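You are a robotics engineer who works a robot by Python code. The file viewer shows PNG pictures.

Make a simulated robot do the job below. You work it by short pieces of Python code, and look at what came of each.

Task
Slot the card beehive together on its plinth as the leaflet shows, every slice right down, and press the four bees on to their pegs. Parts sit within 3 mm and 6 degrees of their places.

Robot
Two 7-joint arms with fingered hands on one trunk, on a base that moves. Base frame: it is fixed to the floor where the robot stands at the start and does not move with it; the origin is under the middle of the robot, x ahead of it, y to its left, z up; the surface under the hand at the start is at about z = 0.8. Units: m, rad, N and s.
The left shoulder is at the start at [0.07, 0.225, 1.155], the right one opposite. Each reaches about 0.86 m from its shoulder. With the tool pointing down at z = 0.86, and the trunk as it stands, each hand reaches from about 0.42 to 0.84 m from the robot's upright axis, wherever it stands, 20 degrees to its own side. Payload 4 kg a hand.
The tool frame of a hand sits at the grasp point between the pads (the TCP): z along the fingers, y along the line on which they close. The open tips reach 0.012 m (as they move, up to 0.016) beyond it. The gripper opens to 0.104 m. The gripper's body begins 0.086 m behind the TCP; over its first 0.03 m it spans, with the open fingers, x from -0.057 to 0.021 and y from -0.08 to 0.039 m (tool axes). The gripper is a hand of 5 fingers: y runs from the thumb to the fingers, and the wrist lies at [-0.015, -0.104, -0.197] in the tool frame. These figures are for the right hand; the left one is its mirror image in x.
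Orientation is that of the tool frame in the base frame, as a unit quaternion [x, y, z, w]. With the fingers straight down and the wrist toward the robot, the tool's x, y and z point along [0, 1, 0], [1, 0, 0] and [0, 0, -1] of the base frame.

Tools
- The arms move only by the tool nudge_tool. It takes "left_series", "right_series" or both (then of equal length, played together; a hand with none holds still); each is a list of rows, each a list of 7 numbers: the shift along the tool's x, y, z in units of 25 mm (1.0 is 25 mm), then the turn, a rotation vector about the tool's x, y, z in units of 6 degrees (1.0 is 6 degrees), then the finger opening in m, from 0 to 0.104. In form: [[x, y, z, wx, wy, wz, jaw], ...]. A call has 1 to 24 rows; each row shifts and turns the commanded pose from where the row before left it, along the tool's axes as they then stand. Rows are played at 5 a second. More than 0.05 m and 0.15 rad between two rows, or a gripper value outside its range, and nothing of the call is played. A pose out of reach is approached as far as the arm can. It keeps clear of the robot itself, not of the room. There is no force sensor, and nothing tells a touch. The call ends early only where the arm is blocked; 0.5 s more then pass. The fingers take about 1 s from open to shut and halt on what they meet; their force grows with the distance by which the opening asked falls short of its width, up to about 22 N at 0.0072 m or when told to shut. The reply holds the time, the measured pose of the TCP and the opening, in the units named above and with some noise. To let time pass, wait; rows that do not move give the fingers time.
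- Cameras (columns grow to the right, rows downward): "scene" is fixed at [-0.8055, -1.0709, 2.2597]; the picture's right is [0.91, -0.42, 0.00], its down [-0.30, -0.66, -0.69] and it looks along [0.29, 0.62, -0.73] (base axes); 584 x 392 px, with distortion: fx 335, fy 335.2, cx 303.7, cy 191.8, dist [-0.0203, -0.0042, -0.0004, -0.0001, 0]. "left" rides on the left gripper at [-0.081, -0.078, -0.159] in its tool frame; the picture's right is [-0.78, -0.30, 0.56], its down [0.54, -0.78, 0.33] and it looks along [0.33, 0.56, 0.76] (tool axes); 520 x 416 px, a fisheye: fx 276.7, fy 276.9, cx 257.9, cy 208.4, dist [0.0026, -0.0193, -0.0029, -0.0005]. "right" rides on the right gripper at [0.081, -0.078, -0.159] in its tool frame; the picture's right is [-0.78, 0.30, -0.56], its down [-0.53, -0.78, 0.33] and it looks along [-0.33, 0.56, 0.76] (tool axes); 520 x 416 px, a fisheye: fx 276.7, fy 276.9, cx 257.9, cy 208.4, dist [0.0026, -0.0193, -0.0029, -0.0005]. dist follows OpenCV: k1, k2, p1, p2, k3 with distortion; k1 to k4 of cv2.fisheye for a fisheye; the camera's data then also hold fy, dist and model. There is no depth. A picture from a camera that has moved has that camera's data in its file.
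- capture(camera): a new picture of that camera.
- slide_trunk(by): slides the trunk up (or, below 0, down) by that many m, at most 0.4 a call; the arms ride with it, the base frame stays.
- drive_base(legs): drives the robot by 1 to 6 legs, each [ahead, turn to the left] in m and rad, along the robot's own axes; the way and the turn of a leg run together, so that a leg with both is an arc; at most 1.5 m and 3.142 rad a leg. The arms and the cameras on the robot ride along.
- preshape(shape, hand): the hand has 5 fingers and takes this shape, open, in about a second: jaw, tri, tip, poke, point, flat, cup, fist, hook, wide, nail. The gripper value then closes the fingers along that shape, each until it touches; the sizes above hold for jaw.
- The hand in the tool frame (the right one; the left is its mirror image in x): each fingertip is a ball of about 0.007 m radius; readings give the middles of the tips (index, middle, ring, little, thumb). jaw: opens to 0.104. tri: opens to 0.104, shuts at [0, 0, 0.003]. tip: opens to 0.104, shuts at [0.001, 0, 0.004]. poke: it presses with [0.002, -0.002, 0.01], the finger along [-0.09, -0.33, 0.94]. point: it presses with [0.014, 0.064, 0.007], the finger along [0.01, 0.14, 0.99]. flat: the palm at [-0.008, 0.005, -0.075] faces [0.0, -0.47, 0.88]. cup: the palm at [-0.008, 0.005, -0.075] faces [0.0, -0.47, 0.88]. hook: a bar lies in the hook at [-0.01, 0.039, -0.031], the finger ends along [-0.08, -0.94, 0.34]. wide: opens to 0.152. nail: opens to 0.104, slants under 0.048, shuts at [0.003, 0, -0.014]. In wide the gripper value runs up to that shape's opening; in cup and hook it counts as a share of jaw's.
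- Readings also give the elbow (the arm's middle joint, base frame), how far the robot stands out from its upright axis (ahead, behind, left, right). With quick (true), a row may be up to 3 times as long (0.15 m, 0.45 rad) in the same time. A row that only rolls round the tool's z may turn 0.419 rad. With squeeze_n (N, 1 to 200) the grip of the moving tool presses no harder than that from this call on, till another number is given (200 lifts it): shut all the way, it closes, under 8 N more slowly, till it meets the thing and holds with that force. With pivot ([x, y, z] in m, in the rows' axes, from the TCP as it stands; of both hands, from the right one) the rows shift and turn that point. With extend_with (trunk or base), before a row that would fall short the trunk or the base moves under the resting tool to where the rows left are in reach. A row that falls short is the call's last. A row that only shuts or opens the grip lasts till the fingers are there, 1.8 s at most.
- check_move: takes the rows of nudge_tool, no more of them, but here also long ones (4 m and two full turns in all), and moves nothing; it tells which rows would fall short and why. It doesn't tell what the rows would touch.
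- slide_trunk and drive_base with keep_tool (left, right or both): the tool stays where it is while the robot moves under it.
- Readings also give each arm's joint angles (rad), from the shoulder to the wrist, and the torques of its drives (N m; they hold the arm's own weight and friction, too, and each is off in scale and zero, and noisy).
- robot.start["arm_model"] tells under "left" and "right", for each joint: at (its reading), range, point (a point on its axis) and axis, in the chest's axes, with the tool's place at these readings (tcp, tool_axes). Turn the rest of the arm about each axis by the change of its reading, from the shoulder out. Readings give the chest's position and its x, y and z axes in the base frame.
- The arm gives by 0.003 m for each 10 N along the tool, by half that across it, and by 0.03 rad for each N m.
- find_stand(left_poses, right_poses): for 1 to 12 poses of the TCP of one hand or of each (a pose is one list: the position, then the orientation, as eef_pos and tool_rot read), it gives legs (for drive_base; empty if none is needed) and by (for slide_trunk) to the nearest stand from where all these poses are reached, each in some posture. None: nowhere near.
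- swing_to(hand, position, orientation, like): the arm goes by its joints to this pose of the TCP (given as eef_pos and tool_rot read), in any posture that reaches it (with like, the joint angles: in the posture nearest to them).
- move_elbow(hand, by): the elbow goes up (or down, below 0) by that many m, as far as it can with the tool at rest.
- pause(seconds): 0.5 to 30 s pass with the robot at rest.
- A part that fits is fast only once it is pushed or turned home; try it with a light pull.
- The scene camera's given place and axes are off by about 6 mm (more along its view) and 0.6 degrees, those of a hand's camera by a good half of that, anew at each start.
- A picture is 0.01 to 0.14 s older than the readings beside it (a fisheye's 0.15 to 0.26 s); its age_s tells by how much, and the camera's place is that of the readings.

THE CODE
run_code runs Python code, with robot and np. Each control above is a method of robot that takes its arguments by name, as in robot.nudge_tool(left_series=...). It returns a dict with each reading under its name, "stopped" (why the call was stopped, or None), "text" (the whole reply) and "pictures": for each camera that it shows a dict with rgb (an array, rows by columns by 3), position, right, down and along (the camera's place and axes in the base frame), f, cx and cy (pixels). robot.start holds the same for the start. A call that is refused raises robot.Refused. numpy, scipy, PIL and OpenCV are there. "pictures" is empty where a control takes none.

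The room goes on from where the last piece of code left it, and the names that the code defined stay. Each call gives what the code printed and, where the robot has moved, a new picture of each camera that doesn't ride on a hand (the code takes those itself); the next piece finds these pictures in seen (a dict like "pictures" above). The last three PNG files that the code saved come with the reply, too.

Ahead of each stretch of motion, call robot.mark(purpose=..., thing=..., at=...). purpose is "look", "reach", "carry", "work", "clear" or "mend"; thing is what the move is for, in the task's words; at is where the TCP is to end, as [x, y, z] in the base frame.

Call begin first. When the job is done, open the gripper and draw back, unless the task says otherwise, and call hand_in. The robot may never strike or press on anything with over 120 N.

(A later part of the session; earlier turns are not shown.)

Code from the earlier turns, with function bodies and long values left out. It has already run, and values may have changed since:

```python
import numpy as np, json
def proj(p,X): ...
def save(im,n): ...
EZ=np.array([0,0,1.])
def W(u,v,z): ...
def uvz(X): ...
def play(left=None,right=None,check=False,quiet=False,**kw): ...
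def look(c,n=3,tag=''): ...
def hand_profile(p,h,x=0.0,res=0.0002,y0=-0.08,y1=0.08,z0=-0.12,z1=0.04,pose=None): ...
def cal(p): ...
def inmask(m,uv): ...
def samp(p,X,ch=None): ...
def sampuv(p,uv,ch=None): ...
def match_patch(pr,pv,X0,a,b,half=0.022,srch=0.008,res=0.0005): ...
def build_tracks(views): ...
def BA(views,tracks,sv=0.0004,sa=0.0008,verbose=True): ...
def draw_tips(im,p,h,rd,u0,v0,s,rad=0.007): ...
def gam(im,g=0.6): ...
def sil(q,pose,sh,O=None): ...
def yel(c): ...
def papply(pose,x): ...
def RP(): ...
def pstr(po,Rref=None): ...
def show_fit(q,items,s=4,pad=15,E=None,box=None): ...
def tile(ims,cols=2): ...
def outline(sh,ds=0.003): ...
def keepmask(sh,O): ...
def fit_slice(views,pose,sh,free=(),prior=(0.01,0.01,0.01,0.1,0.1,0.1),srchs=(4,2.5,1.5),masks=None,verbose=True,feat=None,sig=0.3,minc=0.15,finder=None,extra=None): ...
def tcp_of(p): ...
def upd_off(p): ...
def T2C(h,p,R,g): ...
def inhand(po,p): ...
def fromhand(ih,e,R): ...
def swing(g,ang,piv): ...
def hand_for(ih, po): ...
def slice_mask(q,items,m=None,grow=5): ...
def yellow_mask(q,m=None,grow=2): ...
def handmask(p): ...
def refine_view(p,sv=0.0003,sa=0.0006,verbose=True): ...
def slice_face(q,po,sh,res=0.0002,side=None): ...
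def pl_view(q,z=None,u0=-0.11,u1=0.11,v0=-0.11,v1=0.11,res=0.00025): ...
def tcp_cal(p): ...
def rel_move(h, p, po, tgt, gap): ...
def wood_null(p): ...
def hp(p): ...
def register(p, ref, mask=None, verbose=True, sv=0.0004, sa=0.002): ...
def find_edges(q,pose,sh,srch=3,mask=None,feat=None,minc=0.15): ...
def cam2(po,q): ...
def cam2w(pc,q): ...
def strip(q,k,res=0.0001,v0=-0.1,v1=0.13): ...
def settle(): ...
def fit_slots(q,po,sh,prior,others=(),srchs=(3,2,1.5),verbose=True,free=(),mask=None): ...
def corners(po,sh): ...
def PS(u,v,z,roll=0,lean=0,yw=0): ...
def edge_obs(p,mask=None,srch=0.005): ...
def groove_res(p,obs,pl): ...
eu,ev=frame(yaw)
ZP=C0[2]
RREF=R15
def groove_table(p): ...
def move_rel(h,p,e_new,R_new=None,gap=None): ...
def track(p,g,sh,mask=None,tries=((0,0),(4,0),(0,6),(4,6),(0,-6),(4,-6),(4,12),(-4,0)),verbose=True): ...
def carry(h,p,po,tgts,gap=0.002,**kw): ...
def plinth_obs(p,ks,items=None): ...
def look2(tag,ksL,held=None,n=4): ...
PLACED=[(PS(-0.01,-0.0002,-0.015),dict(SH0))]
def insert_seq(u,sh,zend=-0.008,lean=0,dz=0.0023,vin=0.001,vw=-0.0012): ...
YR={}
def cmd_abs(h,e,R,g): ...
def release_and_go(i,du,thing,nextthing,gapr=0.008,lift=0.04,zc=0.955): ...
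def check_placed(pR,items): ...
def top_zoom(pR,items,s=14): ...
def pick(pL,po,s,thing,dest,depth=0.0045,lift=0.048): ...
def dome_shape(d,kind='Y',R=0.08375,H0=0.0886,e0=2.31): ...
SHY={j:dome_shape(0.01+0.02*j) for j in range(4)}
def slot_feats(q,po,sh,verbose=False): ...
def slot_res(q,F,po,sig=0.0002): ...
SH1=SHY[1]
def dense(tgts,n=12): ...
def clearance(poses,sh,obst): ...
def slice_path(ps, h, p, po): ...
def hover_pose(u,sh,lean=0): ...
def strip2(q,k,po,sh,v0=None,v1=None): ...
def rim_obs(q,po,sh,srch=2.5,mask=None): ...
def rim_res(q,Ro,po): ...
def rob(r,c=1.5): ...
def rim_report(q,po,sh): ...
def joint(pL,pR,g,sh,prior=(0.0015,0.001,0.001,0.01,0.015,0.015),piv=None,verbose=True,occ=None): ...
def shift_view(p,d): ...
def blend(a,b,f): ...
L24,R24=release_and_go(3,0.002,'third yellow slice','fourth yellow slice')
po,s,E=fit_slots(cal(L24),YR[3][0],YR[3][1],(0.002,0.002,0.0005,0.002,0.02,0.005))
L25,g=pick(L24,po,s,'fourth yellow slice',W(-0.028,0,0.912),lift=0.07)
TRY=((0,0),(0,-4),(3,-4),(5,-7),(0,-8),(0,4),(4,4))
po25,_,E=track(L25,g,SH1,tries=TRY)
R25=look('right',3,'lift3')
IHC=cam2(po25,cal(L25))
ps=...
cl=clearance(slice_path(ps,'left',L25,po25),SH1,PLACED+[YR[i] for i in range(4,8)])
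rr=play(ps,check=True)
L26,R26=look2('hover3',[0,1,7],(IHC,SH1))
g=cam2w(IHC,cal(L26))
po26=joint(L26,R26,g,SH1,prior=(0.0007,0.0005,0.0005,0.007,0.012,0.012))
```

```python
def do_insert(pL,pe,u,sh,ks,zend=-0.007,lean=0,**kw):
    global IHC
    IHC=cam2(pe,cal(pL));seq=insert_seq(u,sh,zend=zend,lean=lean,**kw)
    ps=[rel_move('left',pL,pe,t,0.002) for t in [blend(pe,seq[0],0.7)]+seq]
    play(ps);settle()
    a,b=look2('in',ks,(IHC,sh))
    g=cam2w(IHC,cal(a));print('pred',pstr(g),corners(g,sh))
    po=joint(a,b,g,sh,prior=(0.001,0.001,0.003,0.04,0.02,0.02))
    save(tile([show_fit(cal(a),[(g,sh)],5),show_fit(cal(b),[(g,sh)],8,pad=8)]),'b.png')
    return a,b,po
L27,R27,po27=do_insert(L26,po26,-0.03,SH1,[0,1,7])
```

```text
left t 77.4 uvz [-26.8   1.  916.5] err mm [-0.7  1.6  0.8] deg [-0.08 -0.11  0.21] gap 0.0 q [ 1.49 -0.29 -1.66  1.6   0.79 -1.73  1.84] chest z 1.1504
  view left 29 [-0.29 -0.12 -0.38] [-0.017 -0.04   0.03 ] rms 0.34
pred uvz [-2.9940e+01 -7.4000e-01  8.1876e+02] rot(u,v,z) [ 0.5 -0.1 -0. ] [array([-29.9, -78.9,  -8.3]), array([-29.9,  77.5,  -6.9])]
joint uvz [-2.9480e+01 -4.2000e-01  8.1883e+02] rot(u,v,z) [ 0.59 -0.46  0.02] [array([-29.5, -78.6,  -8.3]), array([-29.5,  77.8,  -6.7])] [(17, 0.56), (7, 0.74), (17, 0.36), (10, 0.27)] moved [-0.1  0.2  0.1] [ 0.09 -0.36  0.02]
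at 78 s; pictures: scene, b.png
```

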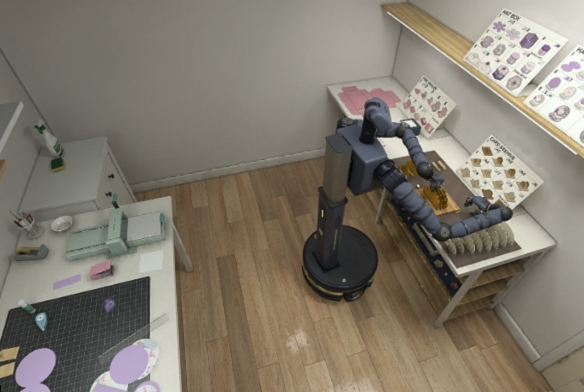

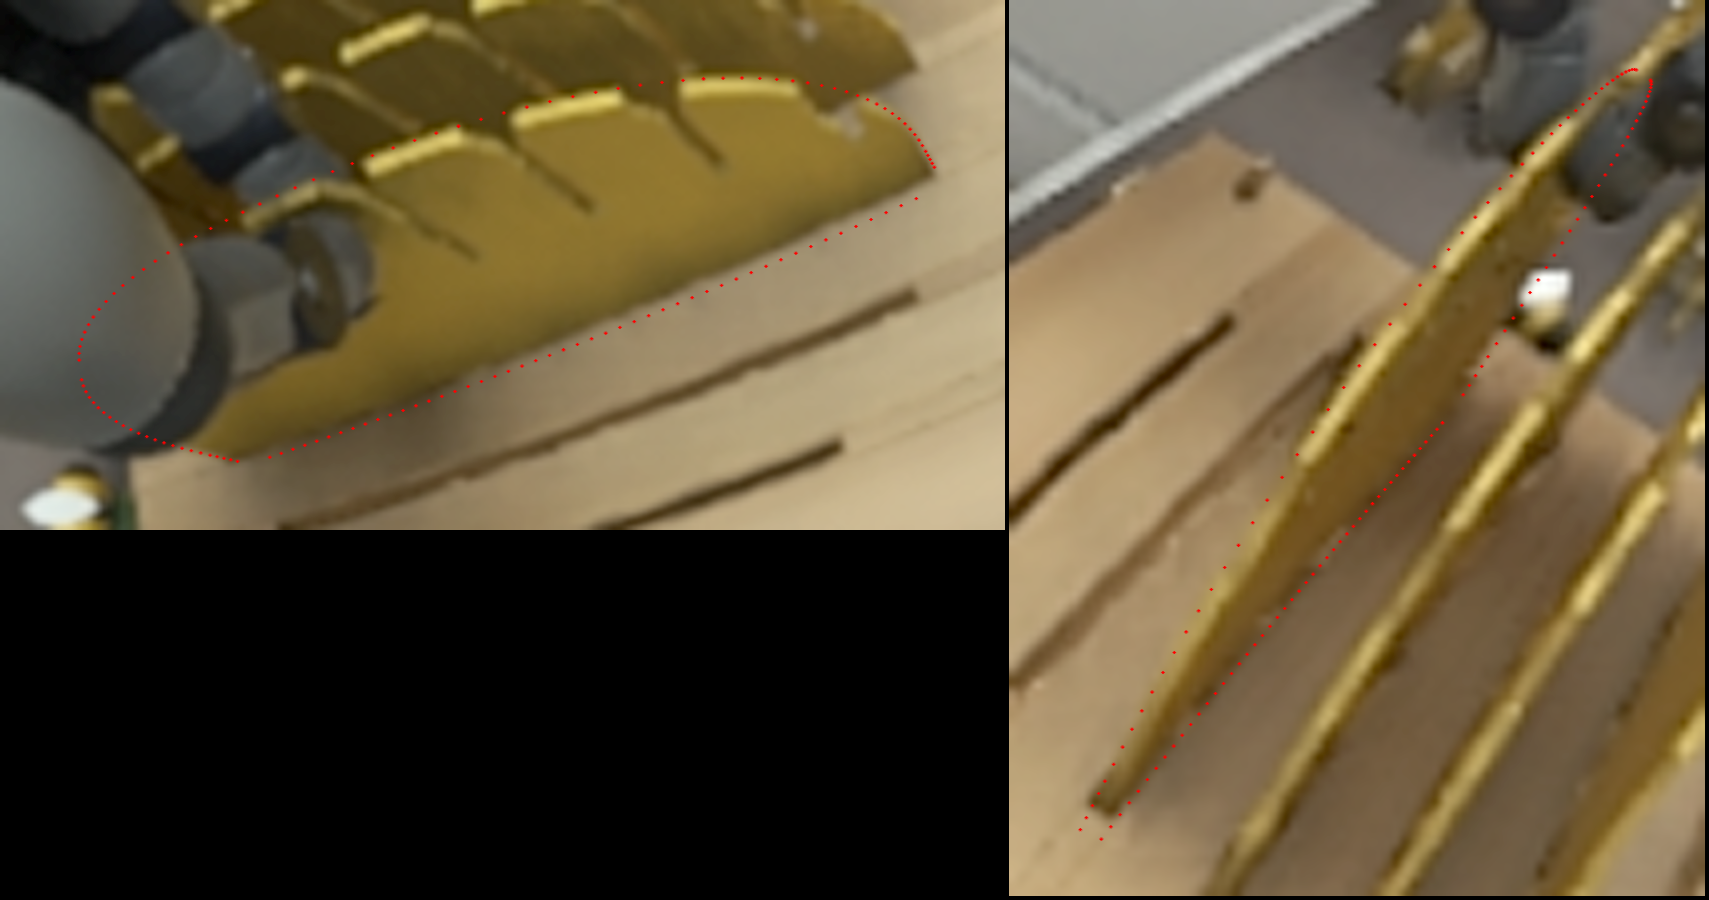

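```python
SH2=SHY[2];SH3=SHY[3]
for i,sh in((4,SH2),(5,SH2),(6,SH3),(7,SH3)): YR[i]=(YR[i][0],dict(sh,rack=True))
def pre_report(i,pL,pR):
    save(top_zoom(pR,PLACED,7),'b.png')
    for it in PLACED:
        q=cal(pR);Ro=rim_obs(q,*it);po=it[0];r=rim_res(q,Ro,po);X=po[0]+Ro[:,0:1]*po[1][:,1]+Ro[:,1:2]*po[1][:,2];sens=((proj(q,X+po[1][:,0]*0.001)-proj(q,X))*Ro[:,4:6]).sum(1)
        print('  placed',round(uvz(po[0])[0]*1e3),len(Ro),np.round(np.median(-r/sens),2) if len(Ro) else '')
    po,s,E=fit_slots(cal(pL),YR[i][0],YR[i][1],(0.002,0.003,0.0005,0.002,0.02,0.005));print(uvz(po[0]+po[1][:,2]*(s['T']+s['k']*s['w'])),uvz(tcp_cal(pL)[0]))
    save(show_fit(cal(pL),[(po,s)],6,E=E[0]),'a.png');return po,s
L28,R28=release_and_go(4,-0.001,'fourth yellow slice','fifth yellow slice',gapr=0.007,zc=0.948)
PLACED.append((PS(-0.03,-0.0002,-0.015),dict(SH1)))
po,s=pre_report(4,L28,R28)
```

```text
left t 81.4 uvz [ 44.2 259.3 917.3] err mm [-2.2  1.8  0.2] deg [-0.12 -0.14  0.07] gap 0.0177 q [ 1.49  0.53 -1.59  1.97  0.84 -1.39  1.38] chest z 1.1515
  placed -10 21 0.17
  placed 10 20 0.05
  placed 30 21 -0.08
  placed -30 28 0.18
  uvz [ 43.87 260.53 807.48] rot(u,v,z) [-0.15 -0.42  0.02] {} sd [0.18 0.13 0.44] [0.11 0.15 0.1 ] [(35, 0.16)]
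   slots [0.57 0.81 0.73 0.68]
[0.04319953 0.26076763 0.89822151] [0.04495848 0.26005334 0.91769719]
at 82 s; pictures: scene, b.png, a.png
```

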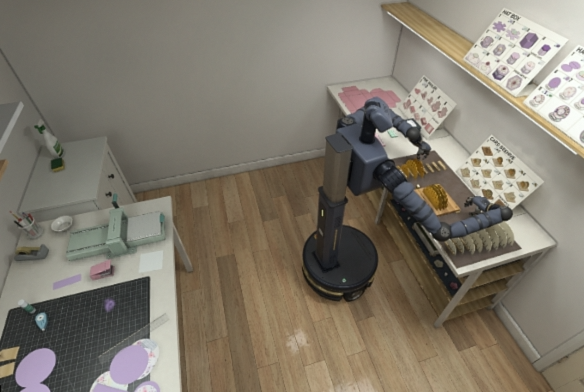

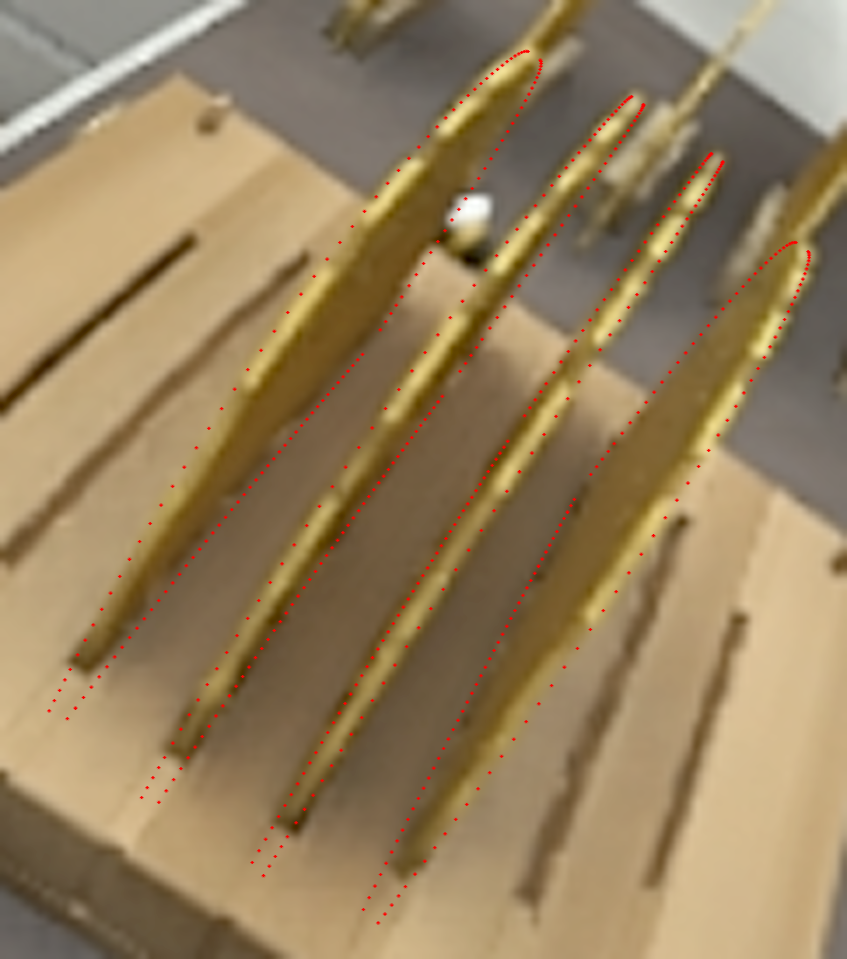

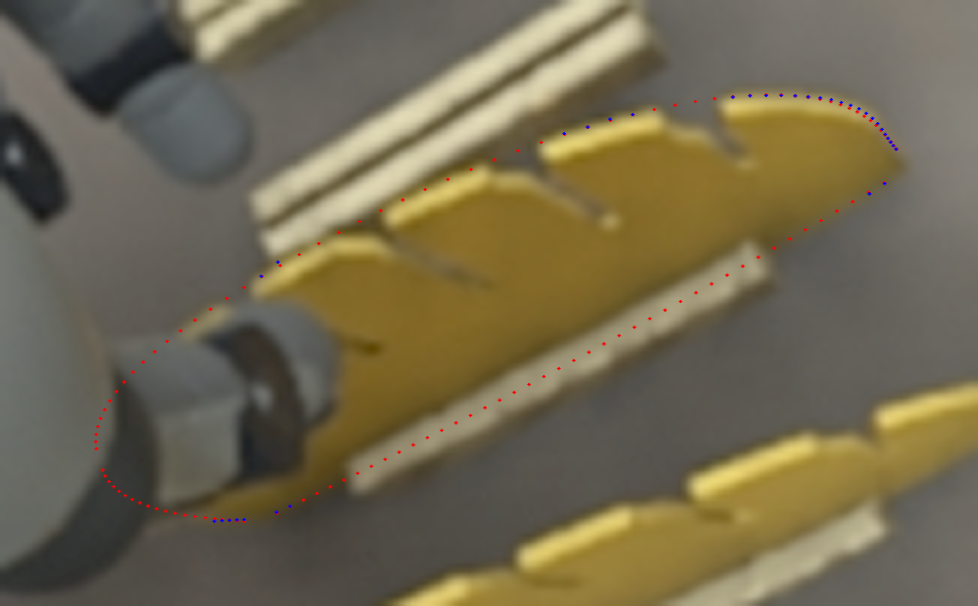

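```python
po=(po[0]+0.0005*ev,po[1])
L29,g=pick(L28,po,s,'fifth yellow slice',W(0.054,0,0.905),depth=0.004,lift=0.048)
po29,_,E=track(L29,g,SH2,tries=TRY)
R29=look('right',3,'lift4');register(R29,RREF,verbose=False)
save(tile([show_fit(cal(L29),[(po29,SH2)],5,E=E[0]),show_fit(cal(R29),[(po29,SH2)],8,pad=8)]),'a.png')
IHC=cam2(po29,cal(L29))
ps=carry('left',L29,po29,[PS(0.056,0.17,0.036,0,1),PS(0.056,0.03,0.03,1,2),hover_pose(0.05,SH2,2)],rnd=0.025,step=0.032)
cl=clearance(slice_path(ps,'left',L29,po29),SH2,PLACED+[YR[i] for i in range(5,8)]);print(cl,len(ps))
rr=play(ps,check=True)
assert cl[0]>0.011 and 'every row is in reach' in rr['text']
r=play(ps);settle()
def hover_meas(k,sh,ks):
    a,b=look2('hover',ks,(IHC,sh))
    g=cam2w(IHC,cal(a));print('pred',pstr(g),corners(g,sh))
    po=joint(a,b,g,sh,prior=(0.0007,0.0005,0.0005,0.007,0.02,0.025))
    save(tile([show_fit(cal(a),[(po,sh)],5),show_fit(cal(b),[(po,sh)],8,pad=8)]),'b.png');save(tile([strip2(cal(b),k,g,sh),strip2(cal(b),k,po,sh)]),'c.png')
    return a,b,po
L30,R30,po30=hover_meas(6,SH2,[0,1,7])
```

```text
[-0.0014, 0.0061, 0.0049] [-0.0004, -0.0072, 0.0031] 0.0
left t 85.8 uvz [ 45.7 260.  941.9] err mm [-1.4  0.8  0.3] deg [0.4  0.18 0.37] gap 0.0 q [ 1.54  0.53 -1.56  1.96  0.92 -1.42  1.35] chest z 1.1502
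  uvz [ 31.73 260.98 858.19] rot(u,v,z) [ 0.64  7.67 -5.73] {} sd [0.16 0.13 0.39] [0.13 0.09 0.08] [(56, 0.1)]
   slots [ 0.37 -0.02  0.43 -0.02 -0.07]
(np.float64(0.017419746834419943), (43, 2)) 11
every row is in reach
left fingertips at the last pose, as now bent (base frame): [[0.506, -0.22, 0.915], [0.492, -0.211, 0.974], [0.489, -0.195, 0.981], [0.487, -0.184, 0.987], [0.493, -0.219, 0.916]]
left t 88.9 uvz [5.560e+01 2.000e-01 9.197e+02] err mm [-1.1  2.2  0.6] deg [ 0.09 -0.02  0.23] gap 0.0 q [ 1.49 -0.3  -1.63  1.33  0.76 -1.57  1.62] chest z 1.1503
  view left 25 [0.61 0.92 0.56] [-0.084  0.033 -0.025] rms 0.35
pred uvz [ 50.46   1.75 833.57] rot(u,v,z) [ 1.81  1.82 -0.1 ] [array([ 50.3, -65.4,   5.1]), array([50.6, 68.9,  9.4])]
joint uvz [5.5080e+01 6.8000e-01 8.3395e+02] rot(u,v,z) [ 1.28 -1.18  0.49] [array([ 55.7, -66.5,   6.1]), array([54.5, 67.8,  9.1])] [(31, 0.58), (3, 0.44), (2, 0.18), (8, 0.81)] moved [ 0.3 -0.3  0.4] [-0.53 -2.99  0.63]
at 89 s; pictures: scene, a.png, b.png, c.png
```

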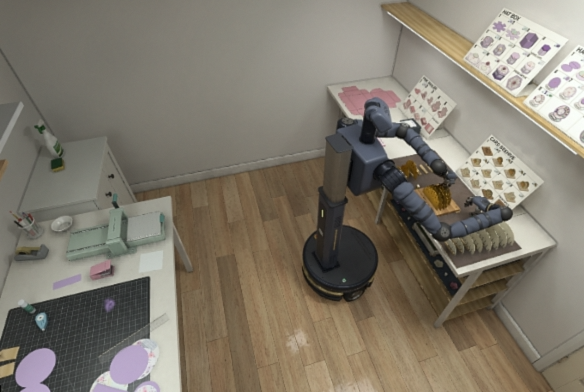

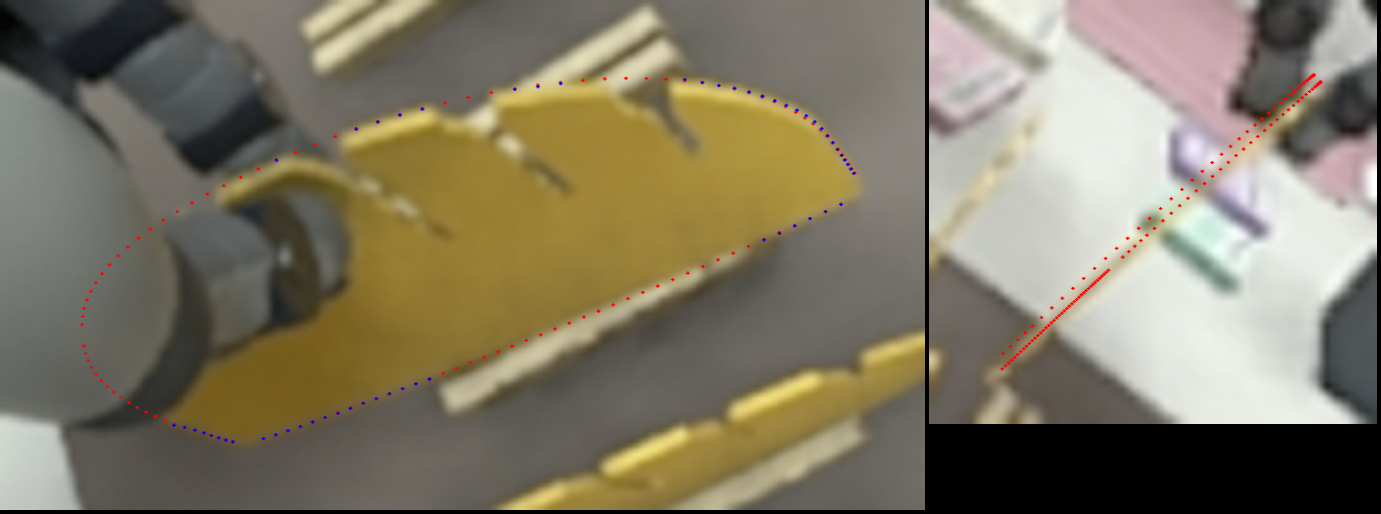

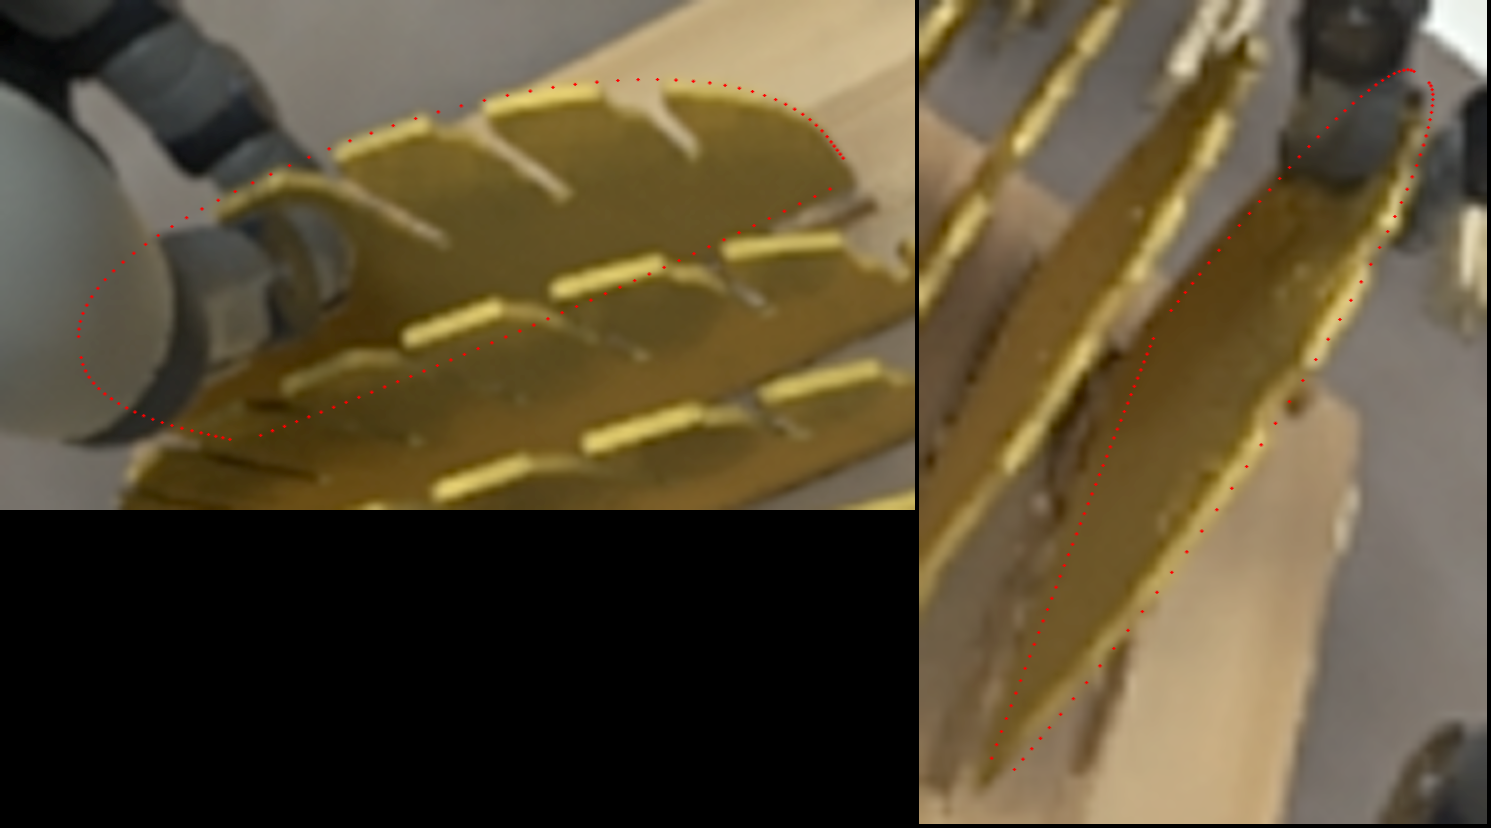

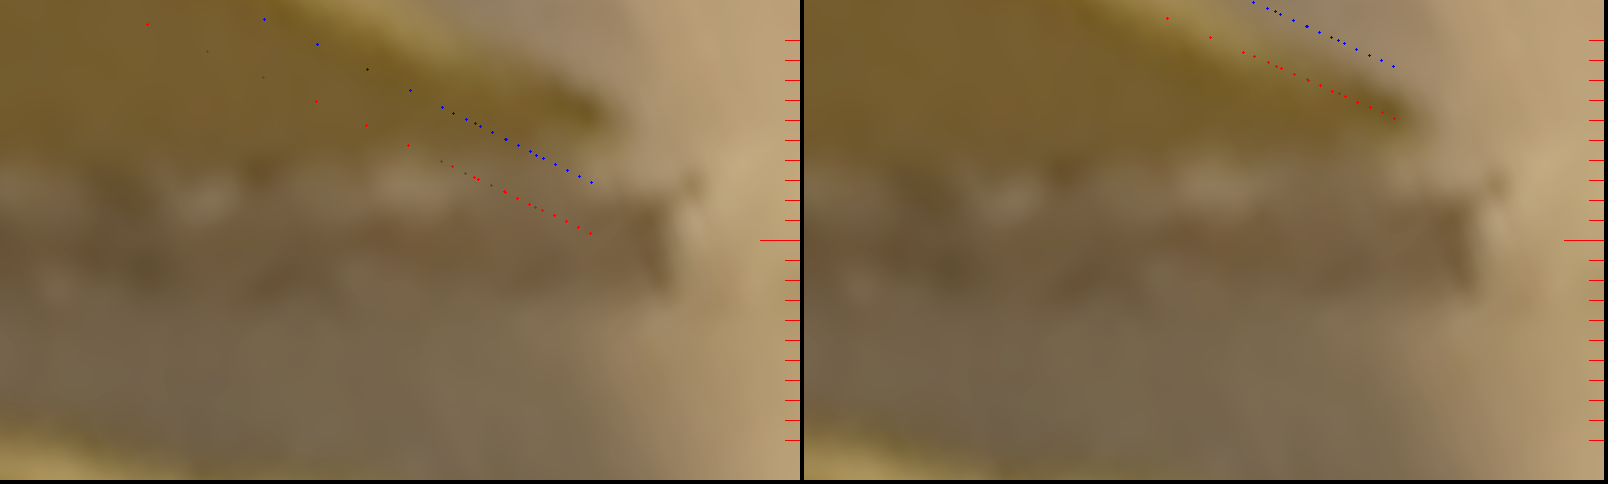

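```python
def rim_obs(q,po,sh,srch=2.5,mask=None,dbg=False):
    O=outline(dict(sh,n=None),0.002);O=O[(O[:,4]==0)&keepmask(sh,O)];out=[]
    X=po[0]+O[:,0:1]*po[1][:,1]+O[:,1:2]*po[1][:,2];m=O[:,2:3]*po[1][:,1]+O[:,3:4]*po[1][:,2]
    d=q['position']-X;d/=np.linalg.norm(d,axis=1,keepdims=True);ok=((m*d).sum(1)>0.3)&(X[:,2]>ZP+0.004)
    uv=proj(q,X);tg=proj(q,X+np.cross(m,po[1][:,0])*1e-4)-uv;tg/=np.linalg.norm(tg,axis=1,keepdims=True);nn=np.stack([tg[:,1],-tg[:,0]],1)
    t=np.arange(-srch-3,srch+3.01,0.25);mask=handmask(q) if mask is None else mask
    for i in np.where(ok)[0]:
        Pp=uv[i]+t[:,None]*nn[i]
        if not inmask(mask,Pp[8:-8]).all(): continue
        C=sum(sampuv(q,Pp+a*tg[i]) for a in(-1,0,1))/3
        if sh['kind']=='Y': f=C[:,1]-0.72*C[:,0]-0.3*C[:,2]+0.12*(C[:,1]-C[:,2])+0.04*C[:,1]
        else: f=C[:,2].copy()
        j=12+f[12:-12].argmax();bl,br=f[j-11:j-6].mean(),f[j+7:j+12].mean();a=f[j]-max(bl,br)
        if dbg: print(int(O[i,1]*1e3),t[j],round(f[j],1),round(bl,1),round(br,1))
        if a<(3 if sh['kind']=='Y' else 25) or f[j]-min(bl,br)<7 or j in(12,len(f)-13): continue
        lv=(f[j]+bl)/2;rv_=(f[j]+br)/2;k=j
        while f[k]>lv and k>j-9:k-=1
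        tl=t[k]+0.25*(lv-f[k])/(f[k+1]-f[k]+1e-9);k=j
        while f[k]>rv_ and k<j+9:k+=1
        tr=t[k]-0.25*(rv_-f[k])/(f[k-1]-f[k]+1e-9)
        if not 1<tr-tl<5: continue
        out.append((O[i,0],O[i,1],*(uv[i]+nn[i]*(tl+tr)/2),*nn[i]))
    return np.array(out).reshape(-1,6)
rim_report(cal(R30),po30,SH2)
for it in PLACED: rim_report(cal(R28),*it)
po30b=joint(L30,R30,po30,SH2,prior=(0.0007,0.0005,0.0005,0.007,0.02,0.025))
rim_report(cal(R30),po30b,SH2)
save(tile([show_fit(cal(L30),[(po30b,SH2)],5),show_fit(cal(R30),[(po30b,SH2)],8,pad=8)]),'b.png');save(tile([strip2(cal(R30),6,po30b,SH2)]),'c.png')
```

```text
[(88, 0.4), (87, 0.4), (87, 0.5), (86, 0.6), (81, -0.0), (80, 0.5), (79, 0.6), (78, 0.6), (77, 0.6), (75, 0.5), (74, 0.6), (62, 0.4), (60, 0.4), (58, 0.3), (56, 0.3), (54, 0.3), (52, 0.3), (50, 0.3), (48, 0.3), (46, 0.1), (44, 0.1), (41, 0.2), (39, 0.1), (32, -0.2), (30, -0.1), (28, -0.2)]
[(103, 0.2), (103, 0.1), (103, 0.1), (103, 0.0), (103, 0.0), (103, 0.1), (102, 0.3), (102, 0.2), (102, 0.2), (101, 0.1), (101, 0.0), (100, 0.1), (98, 0.1), (97, 0.0), (96, 0.0), (95, 0.0), (94, 0.0), (93, 0.0), (86, 0.1), (85, 0.1), (84, 0.2), (82, 0.2), (81, 0.0), (79, 0.0), (77, 0.0), (76, 0.1), (61, 0.0), (59, -0.0), (57, -0.0), (55, 0.0), (53, -0.0), (51, 0.0), (49, -0.0), (47, -0.2), (45, -0.2), (43, -0.2), (40, -0.0), (34, 0.1), (32, 0.0), (30, 0.0)]
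[(103, 0.1), (103, 0.1), (103, 0.1), (103, 0.1), (103, 0.1), (103, 0.0), (102, 0.0), (102, 0.1), (102, 0.1), (101, 0.1), (101, 0.0), (100, 0.0), (98, 0.1), (97, 0.1), (96, 0.0), (95, 0.1), (94, 0.2), (93, 0.2), (86, 0.2), (85, 0.2), (84, 0.2), (82, 0.2), (81, 0.1), (79, 0.0), (77, 0.1), (76, 0.2), (61, 0.0), (59, -0.1), (57, -0.1), (55, -0.1), (53, -0.3), (51, -0.3), (49, -0.1), (47, -0.1), (45, -0.2), (43, -0.1), (40, -0.1), (38, -0.1), (36, -0.2), (34, -0.2), (32, -0.2), (30, -0.2)]
[(99, 0.3), (99, 0.2), (99, 0.1), (99, 0.1), (99, -0.0), (99, -0.2), (99, 0.0), (98, 0.0), (98, 0.0), (97, 0.0), (97, 0.0), (96, -0.0), (93, 0.0), (92, 0.0), (91, 0.0), (90, 0.0), (89, 0.0), (88, 0.0), (87, 0.0), (79, 0.0), (77, 0.1), (76, 0.0), (74, 0.1), (73, 0.2), (71, 0.2), (69, 0.1), (67, 0.2), (55, -0.6), (53, -0.6), (51, -0.6), (49, -0.4), (47, -0.2), (45, 0.0), (34, -0.0)]
[(99, -0.1), (99, -0.2), (99, -0.3), (99, -0.3), (99, -0.3), (99, -0.3), (99, 0.0), (98, 0.0), (98, 0.0), (97, 0.0), (97, 0.0), (96, 0.0), (93, 0.2), (92, 0.2), (91, 0.1), (90, 0.1), (89, 0.0), (88, -0.0), (87, -0.0), (79, 0.1), (77, 0.2), (76, 0.0), (74, 0.1), (73, 0.0), (71, 0.0), (69, -0.0), (67, 0.0), (55, 0.5), (53, 0.5), (51, 0.6), (49, 0.3), (47, 0.0), (45, 0.0), (43, -0.2), (41, -0.3)]
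joint uvz [5.4270e+01 6.4000e-01 8.3313e+02] rot(u,v,z) [ 1.01 -0.41  0.89] [array([ 55.3, -66.5,   5.6]), array([53.2, 67.8,  8. ])] [(29, 0.64), (4, 0.42), (26, 0.42), (19, 0.68)] moved [ 0.3  0.3 -0.8] [-0.27  0.77  0.39]
[(88, 0.1), (87, 0.1), (87, 0.3), (86, 0.3), (81, -0.1), (80, 0.1), (79, 0.3), (78, 0.3), (77, 0.2), (75, 0.1), (74, 0.3), (62, 0.1), (60, 0.1), (58, 0.0), (56, 0.0), (54, 0.1), (52, 0.1), (50, 0.1), (48, 0.0), (46, -0.0), (44, 0.0), (41, 0.0), (39, -0.0), (32, -0.2), (30, -0.1), (28, -0.2)]
at 89 s; pictures: b.png, c.png
```

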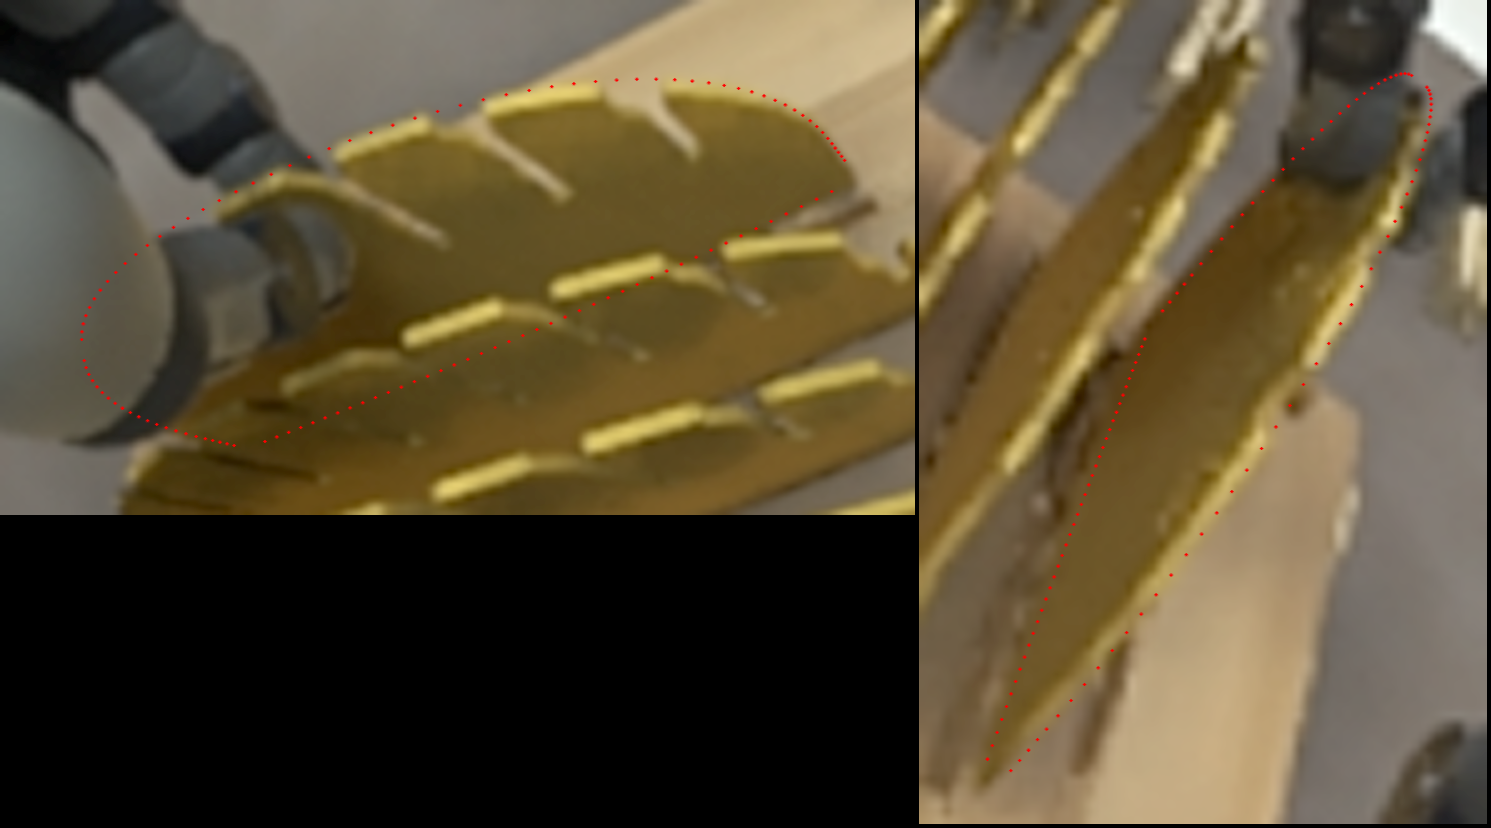

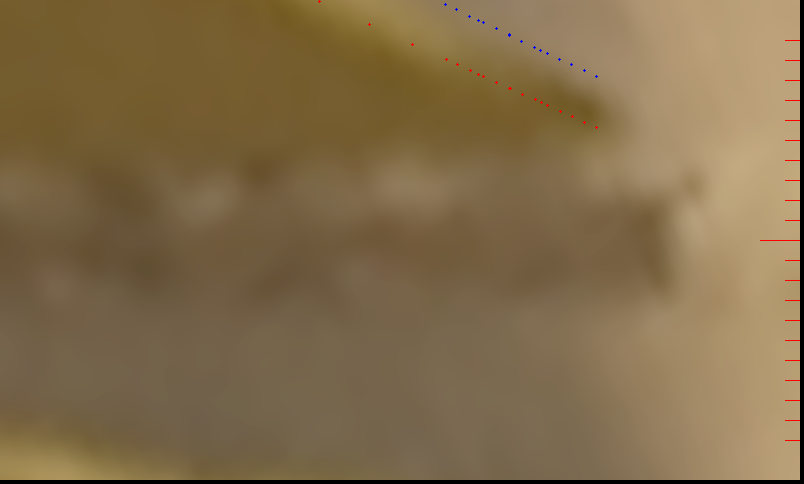

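```python
pe=(po30b[0]-0.0003*eu-0.0002*ev-0.0008*EZ,po30b[1]);IHC=cam2(pe,cal(L30))
t=insert_seq(0.05,SH2,lean=2)[0];t=(t[0]+0.001*EZ,t[1])
play(carry('left',L30,pe,[t],n=3));settle()
L31,R31,po31=hover_meas(6,SH2,[0,1,7])
```

```text
left t 90.3 uvz [ 54.1  -1.3 916.7] err mm [-2.3  1.8 -0.8] deg [-0.01  0.2   0.15] gap 0.0 q [ 1.49 -0.31 -1.61  1.29  0.8  -1.56  1.56] chest z 1.1503
  view left 27 [ 0.63 -1.39  0.14] [0.071 0.035 0.01 ] rms 0.4
pred uvz [5.0050e+01 1.2000e-01 8.3028e+02] rot(u,v,z) [ 1.73  2.11 -0.02] [array([ 50. , -67. ,   1.9]), array([50.1, 67.3,  6. ])]
joint uvz [5.0250e+01 1.2000e-01 8.3038e+02] rot(u,v,z) [1.5  2.39 0.01] [array([ 50.2, -67. ,   2.3]), array([50.3, 67.3,  5.8])] [(31, 0.65), (4, 0.62), (31, 0.29), (21, 0.49)] moved [0.6 0.3 0.1] [-0.23  0.28  0.02]
at 91 s; pictures: scene, b.png, c.png
```

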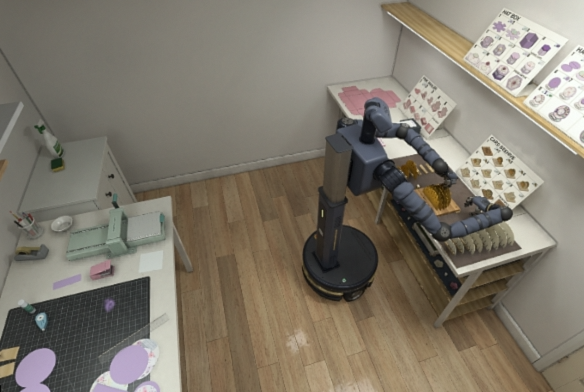

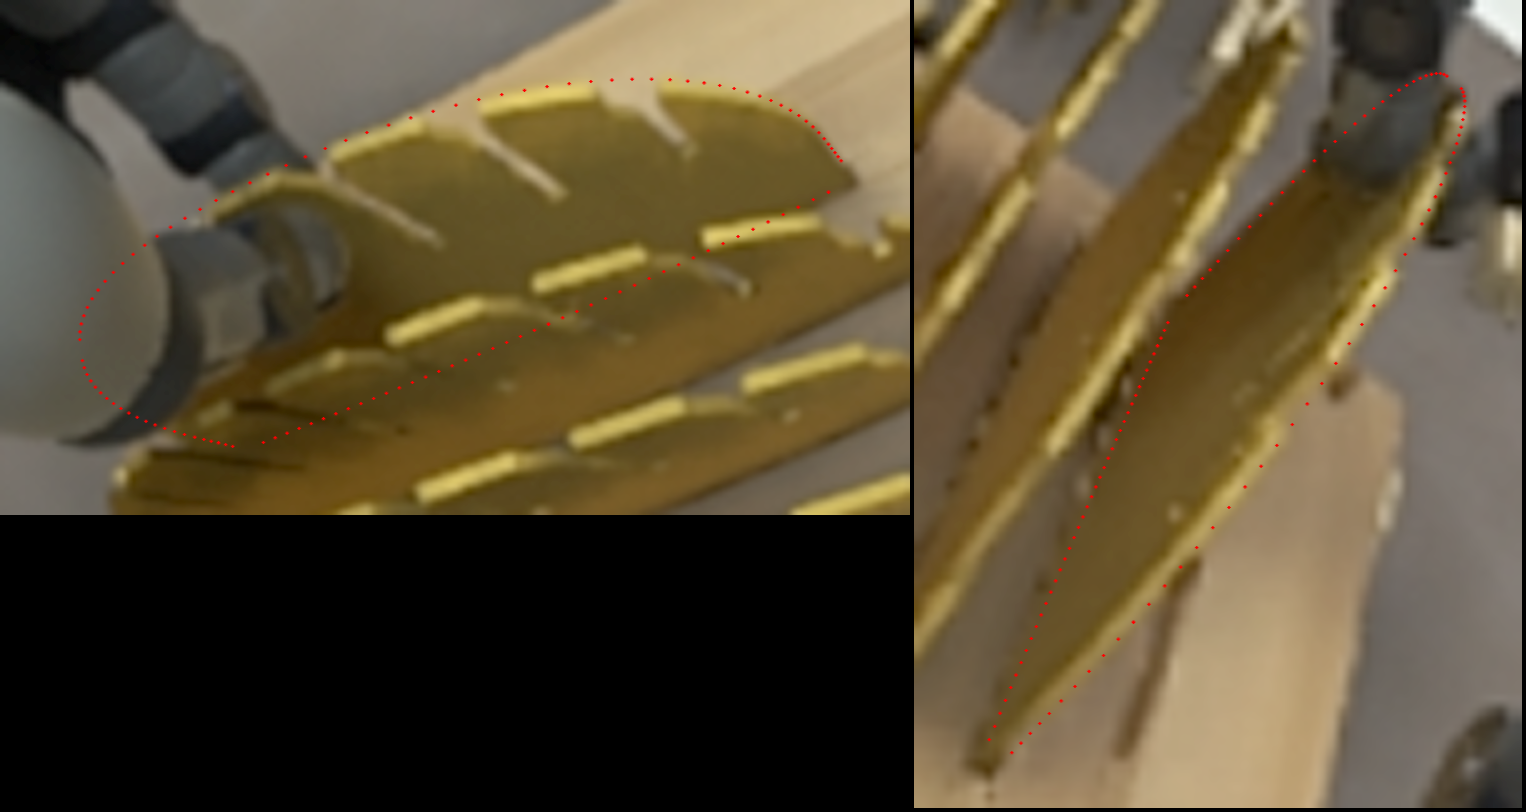

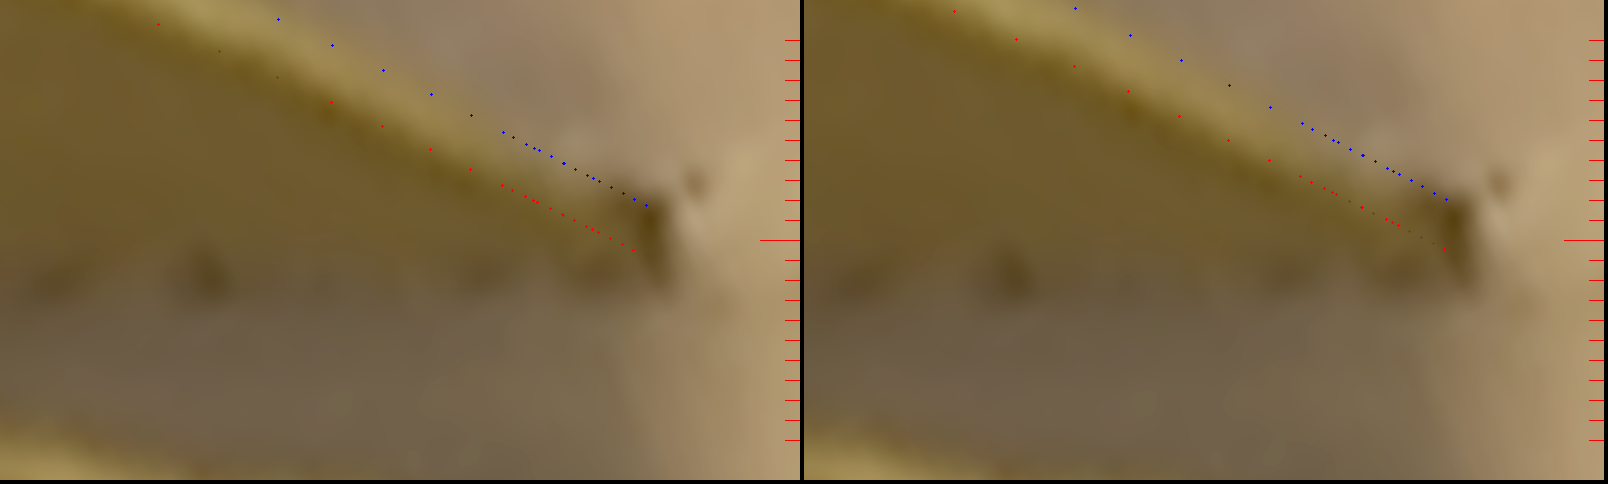

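```python
def do_insert(pL,pe,u,sh,ks,zend=-0.007,lean=0,first=True,**kw):
    global IHC
    IHC=cam2(pe,cal(pL));seq=insert_seq(u,sh,zend=zend,lean=lean,**kw)
    ps=[rel_move('left',pL,pe,t,0.002) for t in ([blend(pe,seq[0],0.7)] if first else [])+seq]
    play(ps);settle()
    a,b=look2('in',ks,(IHC,sh))
    g=cam2w(IHC,cal(a));print('pred',pstr(g),corners(g,sh))
    po=joint(a,b,g,sh,prior=(0.001,0.001,0.003,0.04,0.02,0.02))
    save(tile([show_fit(cal(a),[(g,sh)],5),show_fit(cal(b),[(g,sh)],8,pad=8)]),'b.png')
    return a,b,po
L32,R32,po32=do_insert(L31,po31,0.05,SH2,[0,1,7],zend=-0.006,lean=2.2,first=False,vin=0.0013)
save(hand_profile(cal(R32),'left',pose=tcp_cal(L32),y0=-0.06,y1=0.06,z0=-0.07,z1=0.03,res=0.00015),'a.png')
```

```text
left t 92.7 uvz [5.370e+01 1.000e-01 9.071e+02] err mm [-2.2  1.9 -0.4] deg [0.14 0.11 0.12] gap 0.0 q [ 1.46 -0.3  -1.63  1.31  0.78 -1.54  1.58] chest z 1.1503
  view left 26 [ 0.29 -0.62  0.98] [ 0.082 -0.004 -0.02 ] rms 0.34
pred uvz [ 5.0320e+01 -1.7000e-01  8.2045e+02] rot(u,v,z) [0.79 2.1  0.01] [array([ 50.3, -67.3,  -6.8]), array([50.3, 67. , -5. ])]
joint uvz [ 5.0820e+01 -5.2000e-01  8.1965e+02] rot(u,v,z) [ 0.26  1.88 -0.32] [array([ 50.4, -67.7,  -7. ]), array([51.2, 66.7, -6.4])] [(27, 0.8), (4, 0.4), (27, 0.38), (23, 0.41)] moved [ 0.2  0.4 -0.8] [-0.53 -0.23 -0.33]
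at 93 s; pictures: scene, b.png, a.png
```

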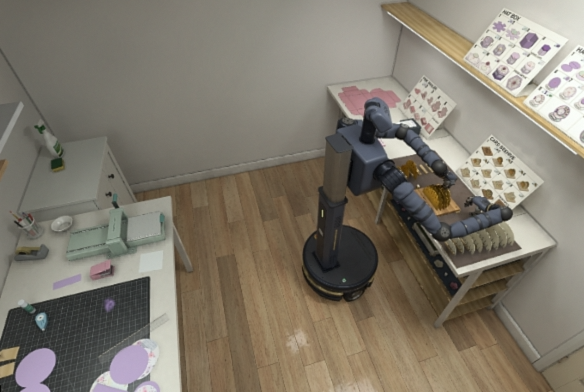

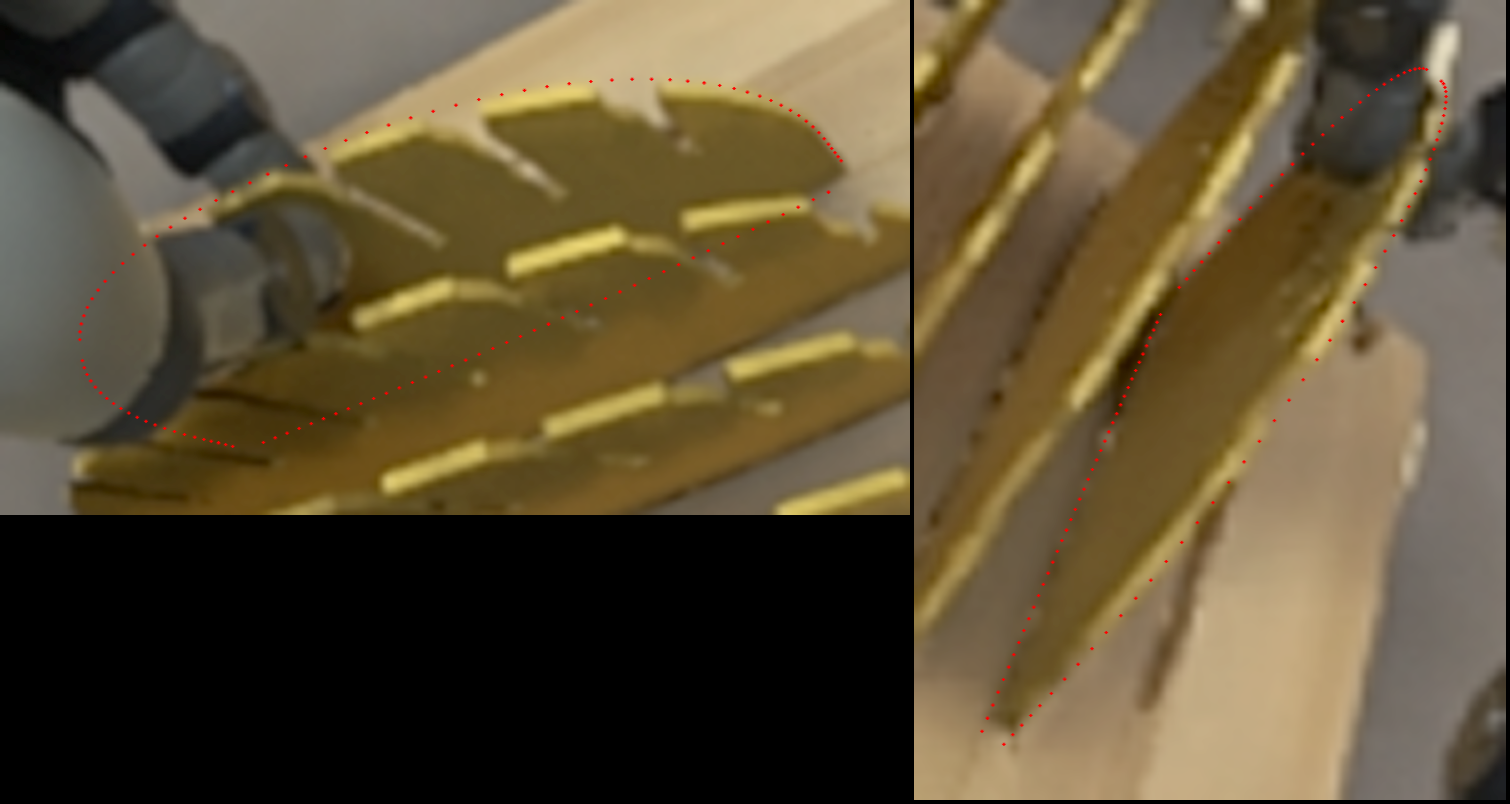

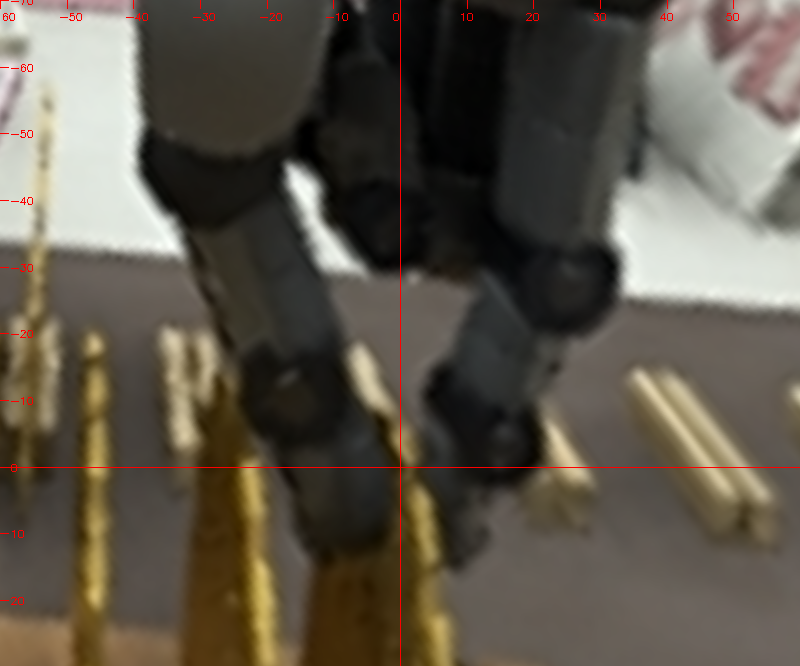

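```python
L33,R33=release_and_go(5,0.003,'fifth yellow slice','sixth yellow slice',gapr=0.007,zc=0.946)
PLACED.append((PS(0.05,-0.0002,-0.015),dict(SH2)))
po,s=pre_report(5,L33,R33);rim_report(cal(R33),*PLACED[-1])
```

```text
left t 96.6 uvz [ -1.5 258.7 917.4] err mm [-1.8  2.   0.5] deg [ 0.38 -0.01 -0.18] gap 0.0196 q [ 1.48  0.56 -1.59  2.14  0.82 -1.48  1.48] chest z 1.149
  placed -10 41 0.06
  placed 10 40 0.03
  placed 30 32 0.04
  placed -30 35 -0.01
  placed 50 29 0.12
  uvz [ -2.35 259.67 807.33] rot(u,v,z) [-0.22 -0.85  0.27] {} sd [0.2  0.13 0.42] [0.1  0.17 0.11] [(33, 0.13)]
   slots [0.29 0.95 0.78 0.7  0.1 ]
[-0.00370467  0.26002258  0.89806386] [-0.00104443  0.25904043  0.91736503]
[(90, 0.3), (90, 0.3), (90, 0.3), (90, 0.3), (90, 0.3), (89, 0.3), (88, 0.3), (88, 0.3), (87, 0.2), (87, 0.1), (86, 0.1), (81, 0.1), (80, 0.1), (79, 0.0), (78, 0.1), (77, 0.1), (75, 0.1), (74, 0.1), (62, 0.1), (60, 0.1), (58, 0.1), (56, 0.1), (54, 0.1), (52, 0.1), (50, 0.1), (48, 0.1), (46, 0.2), (44, 0.1), (41, 0.1)]
at 97 s; pictures: scene, b.png, a.png
```

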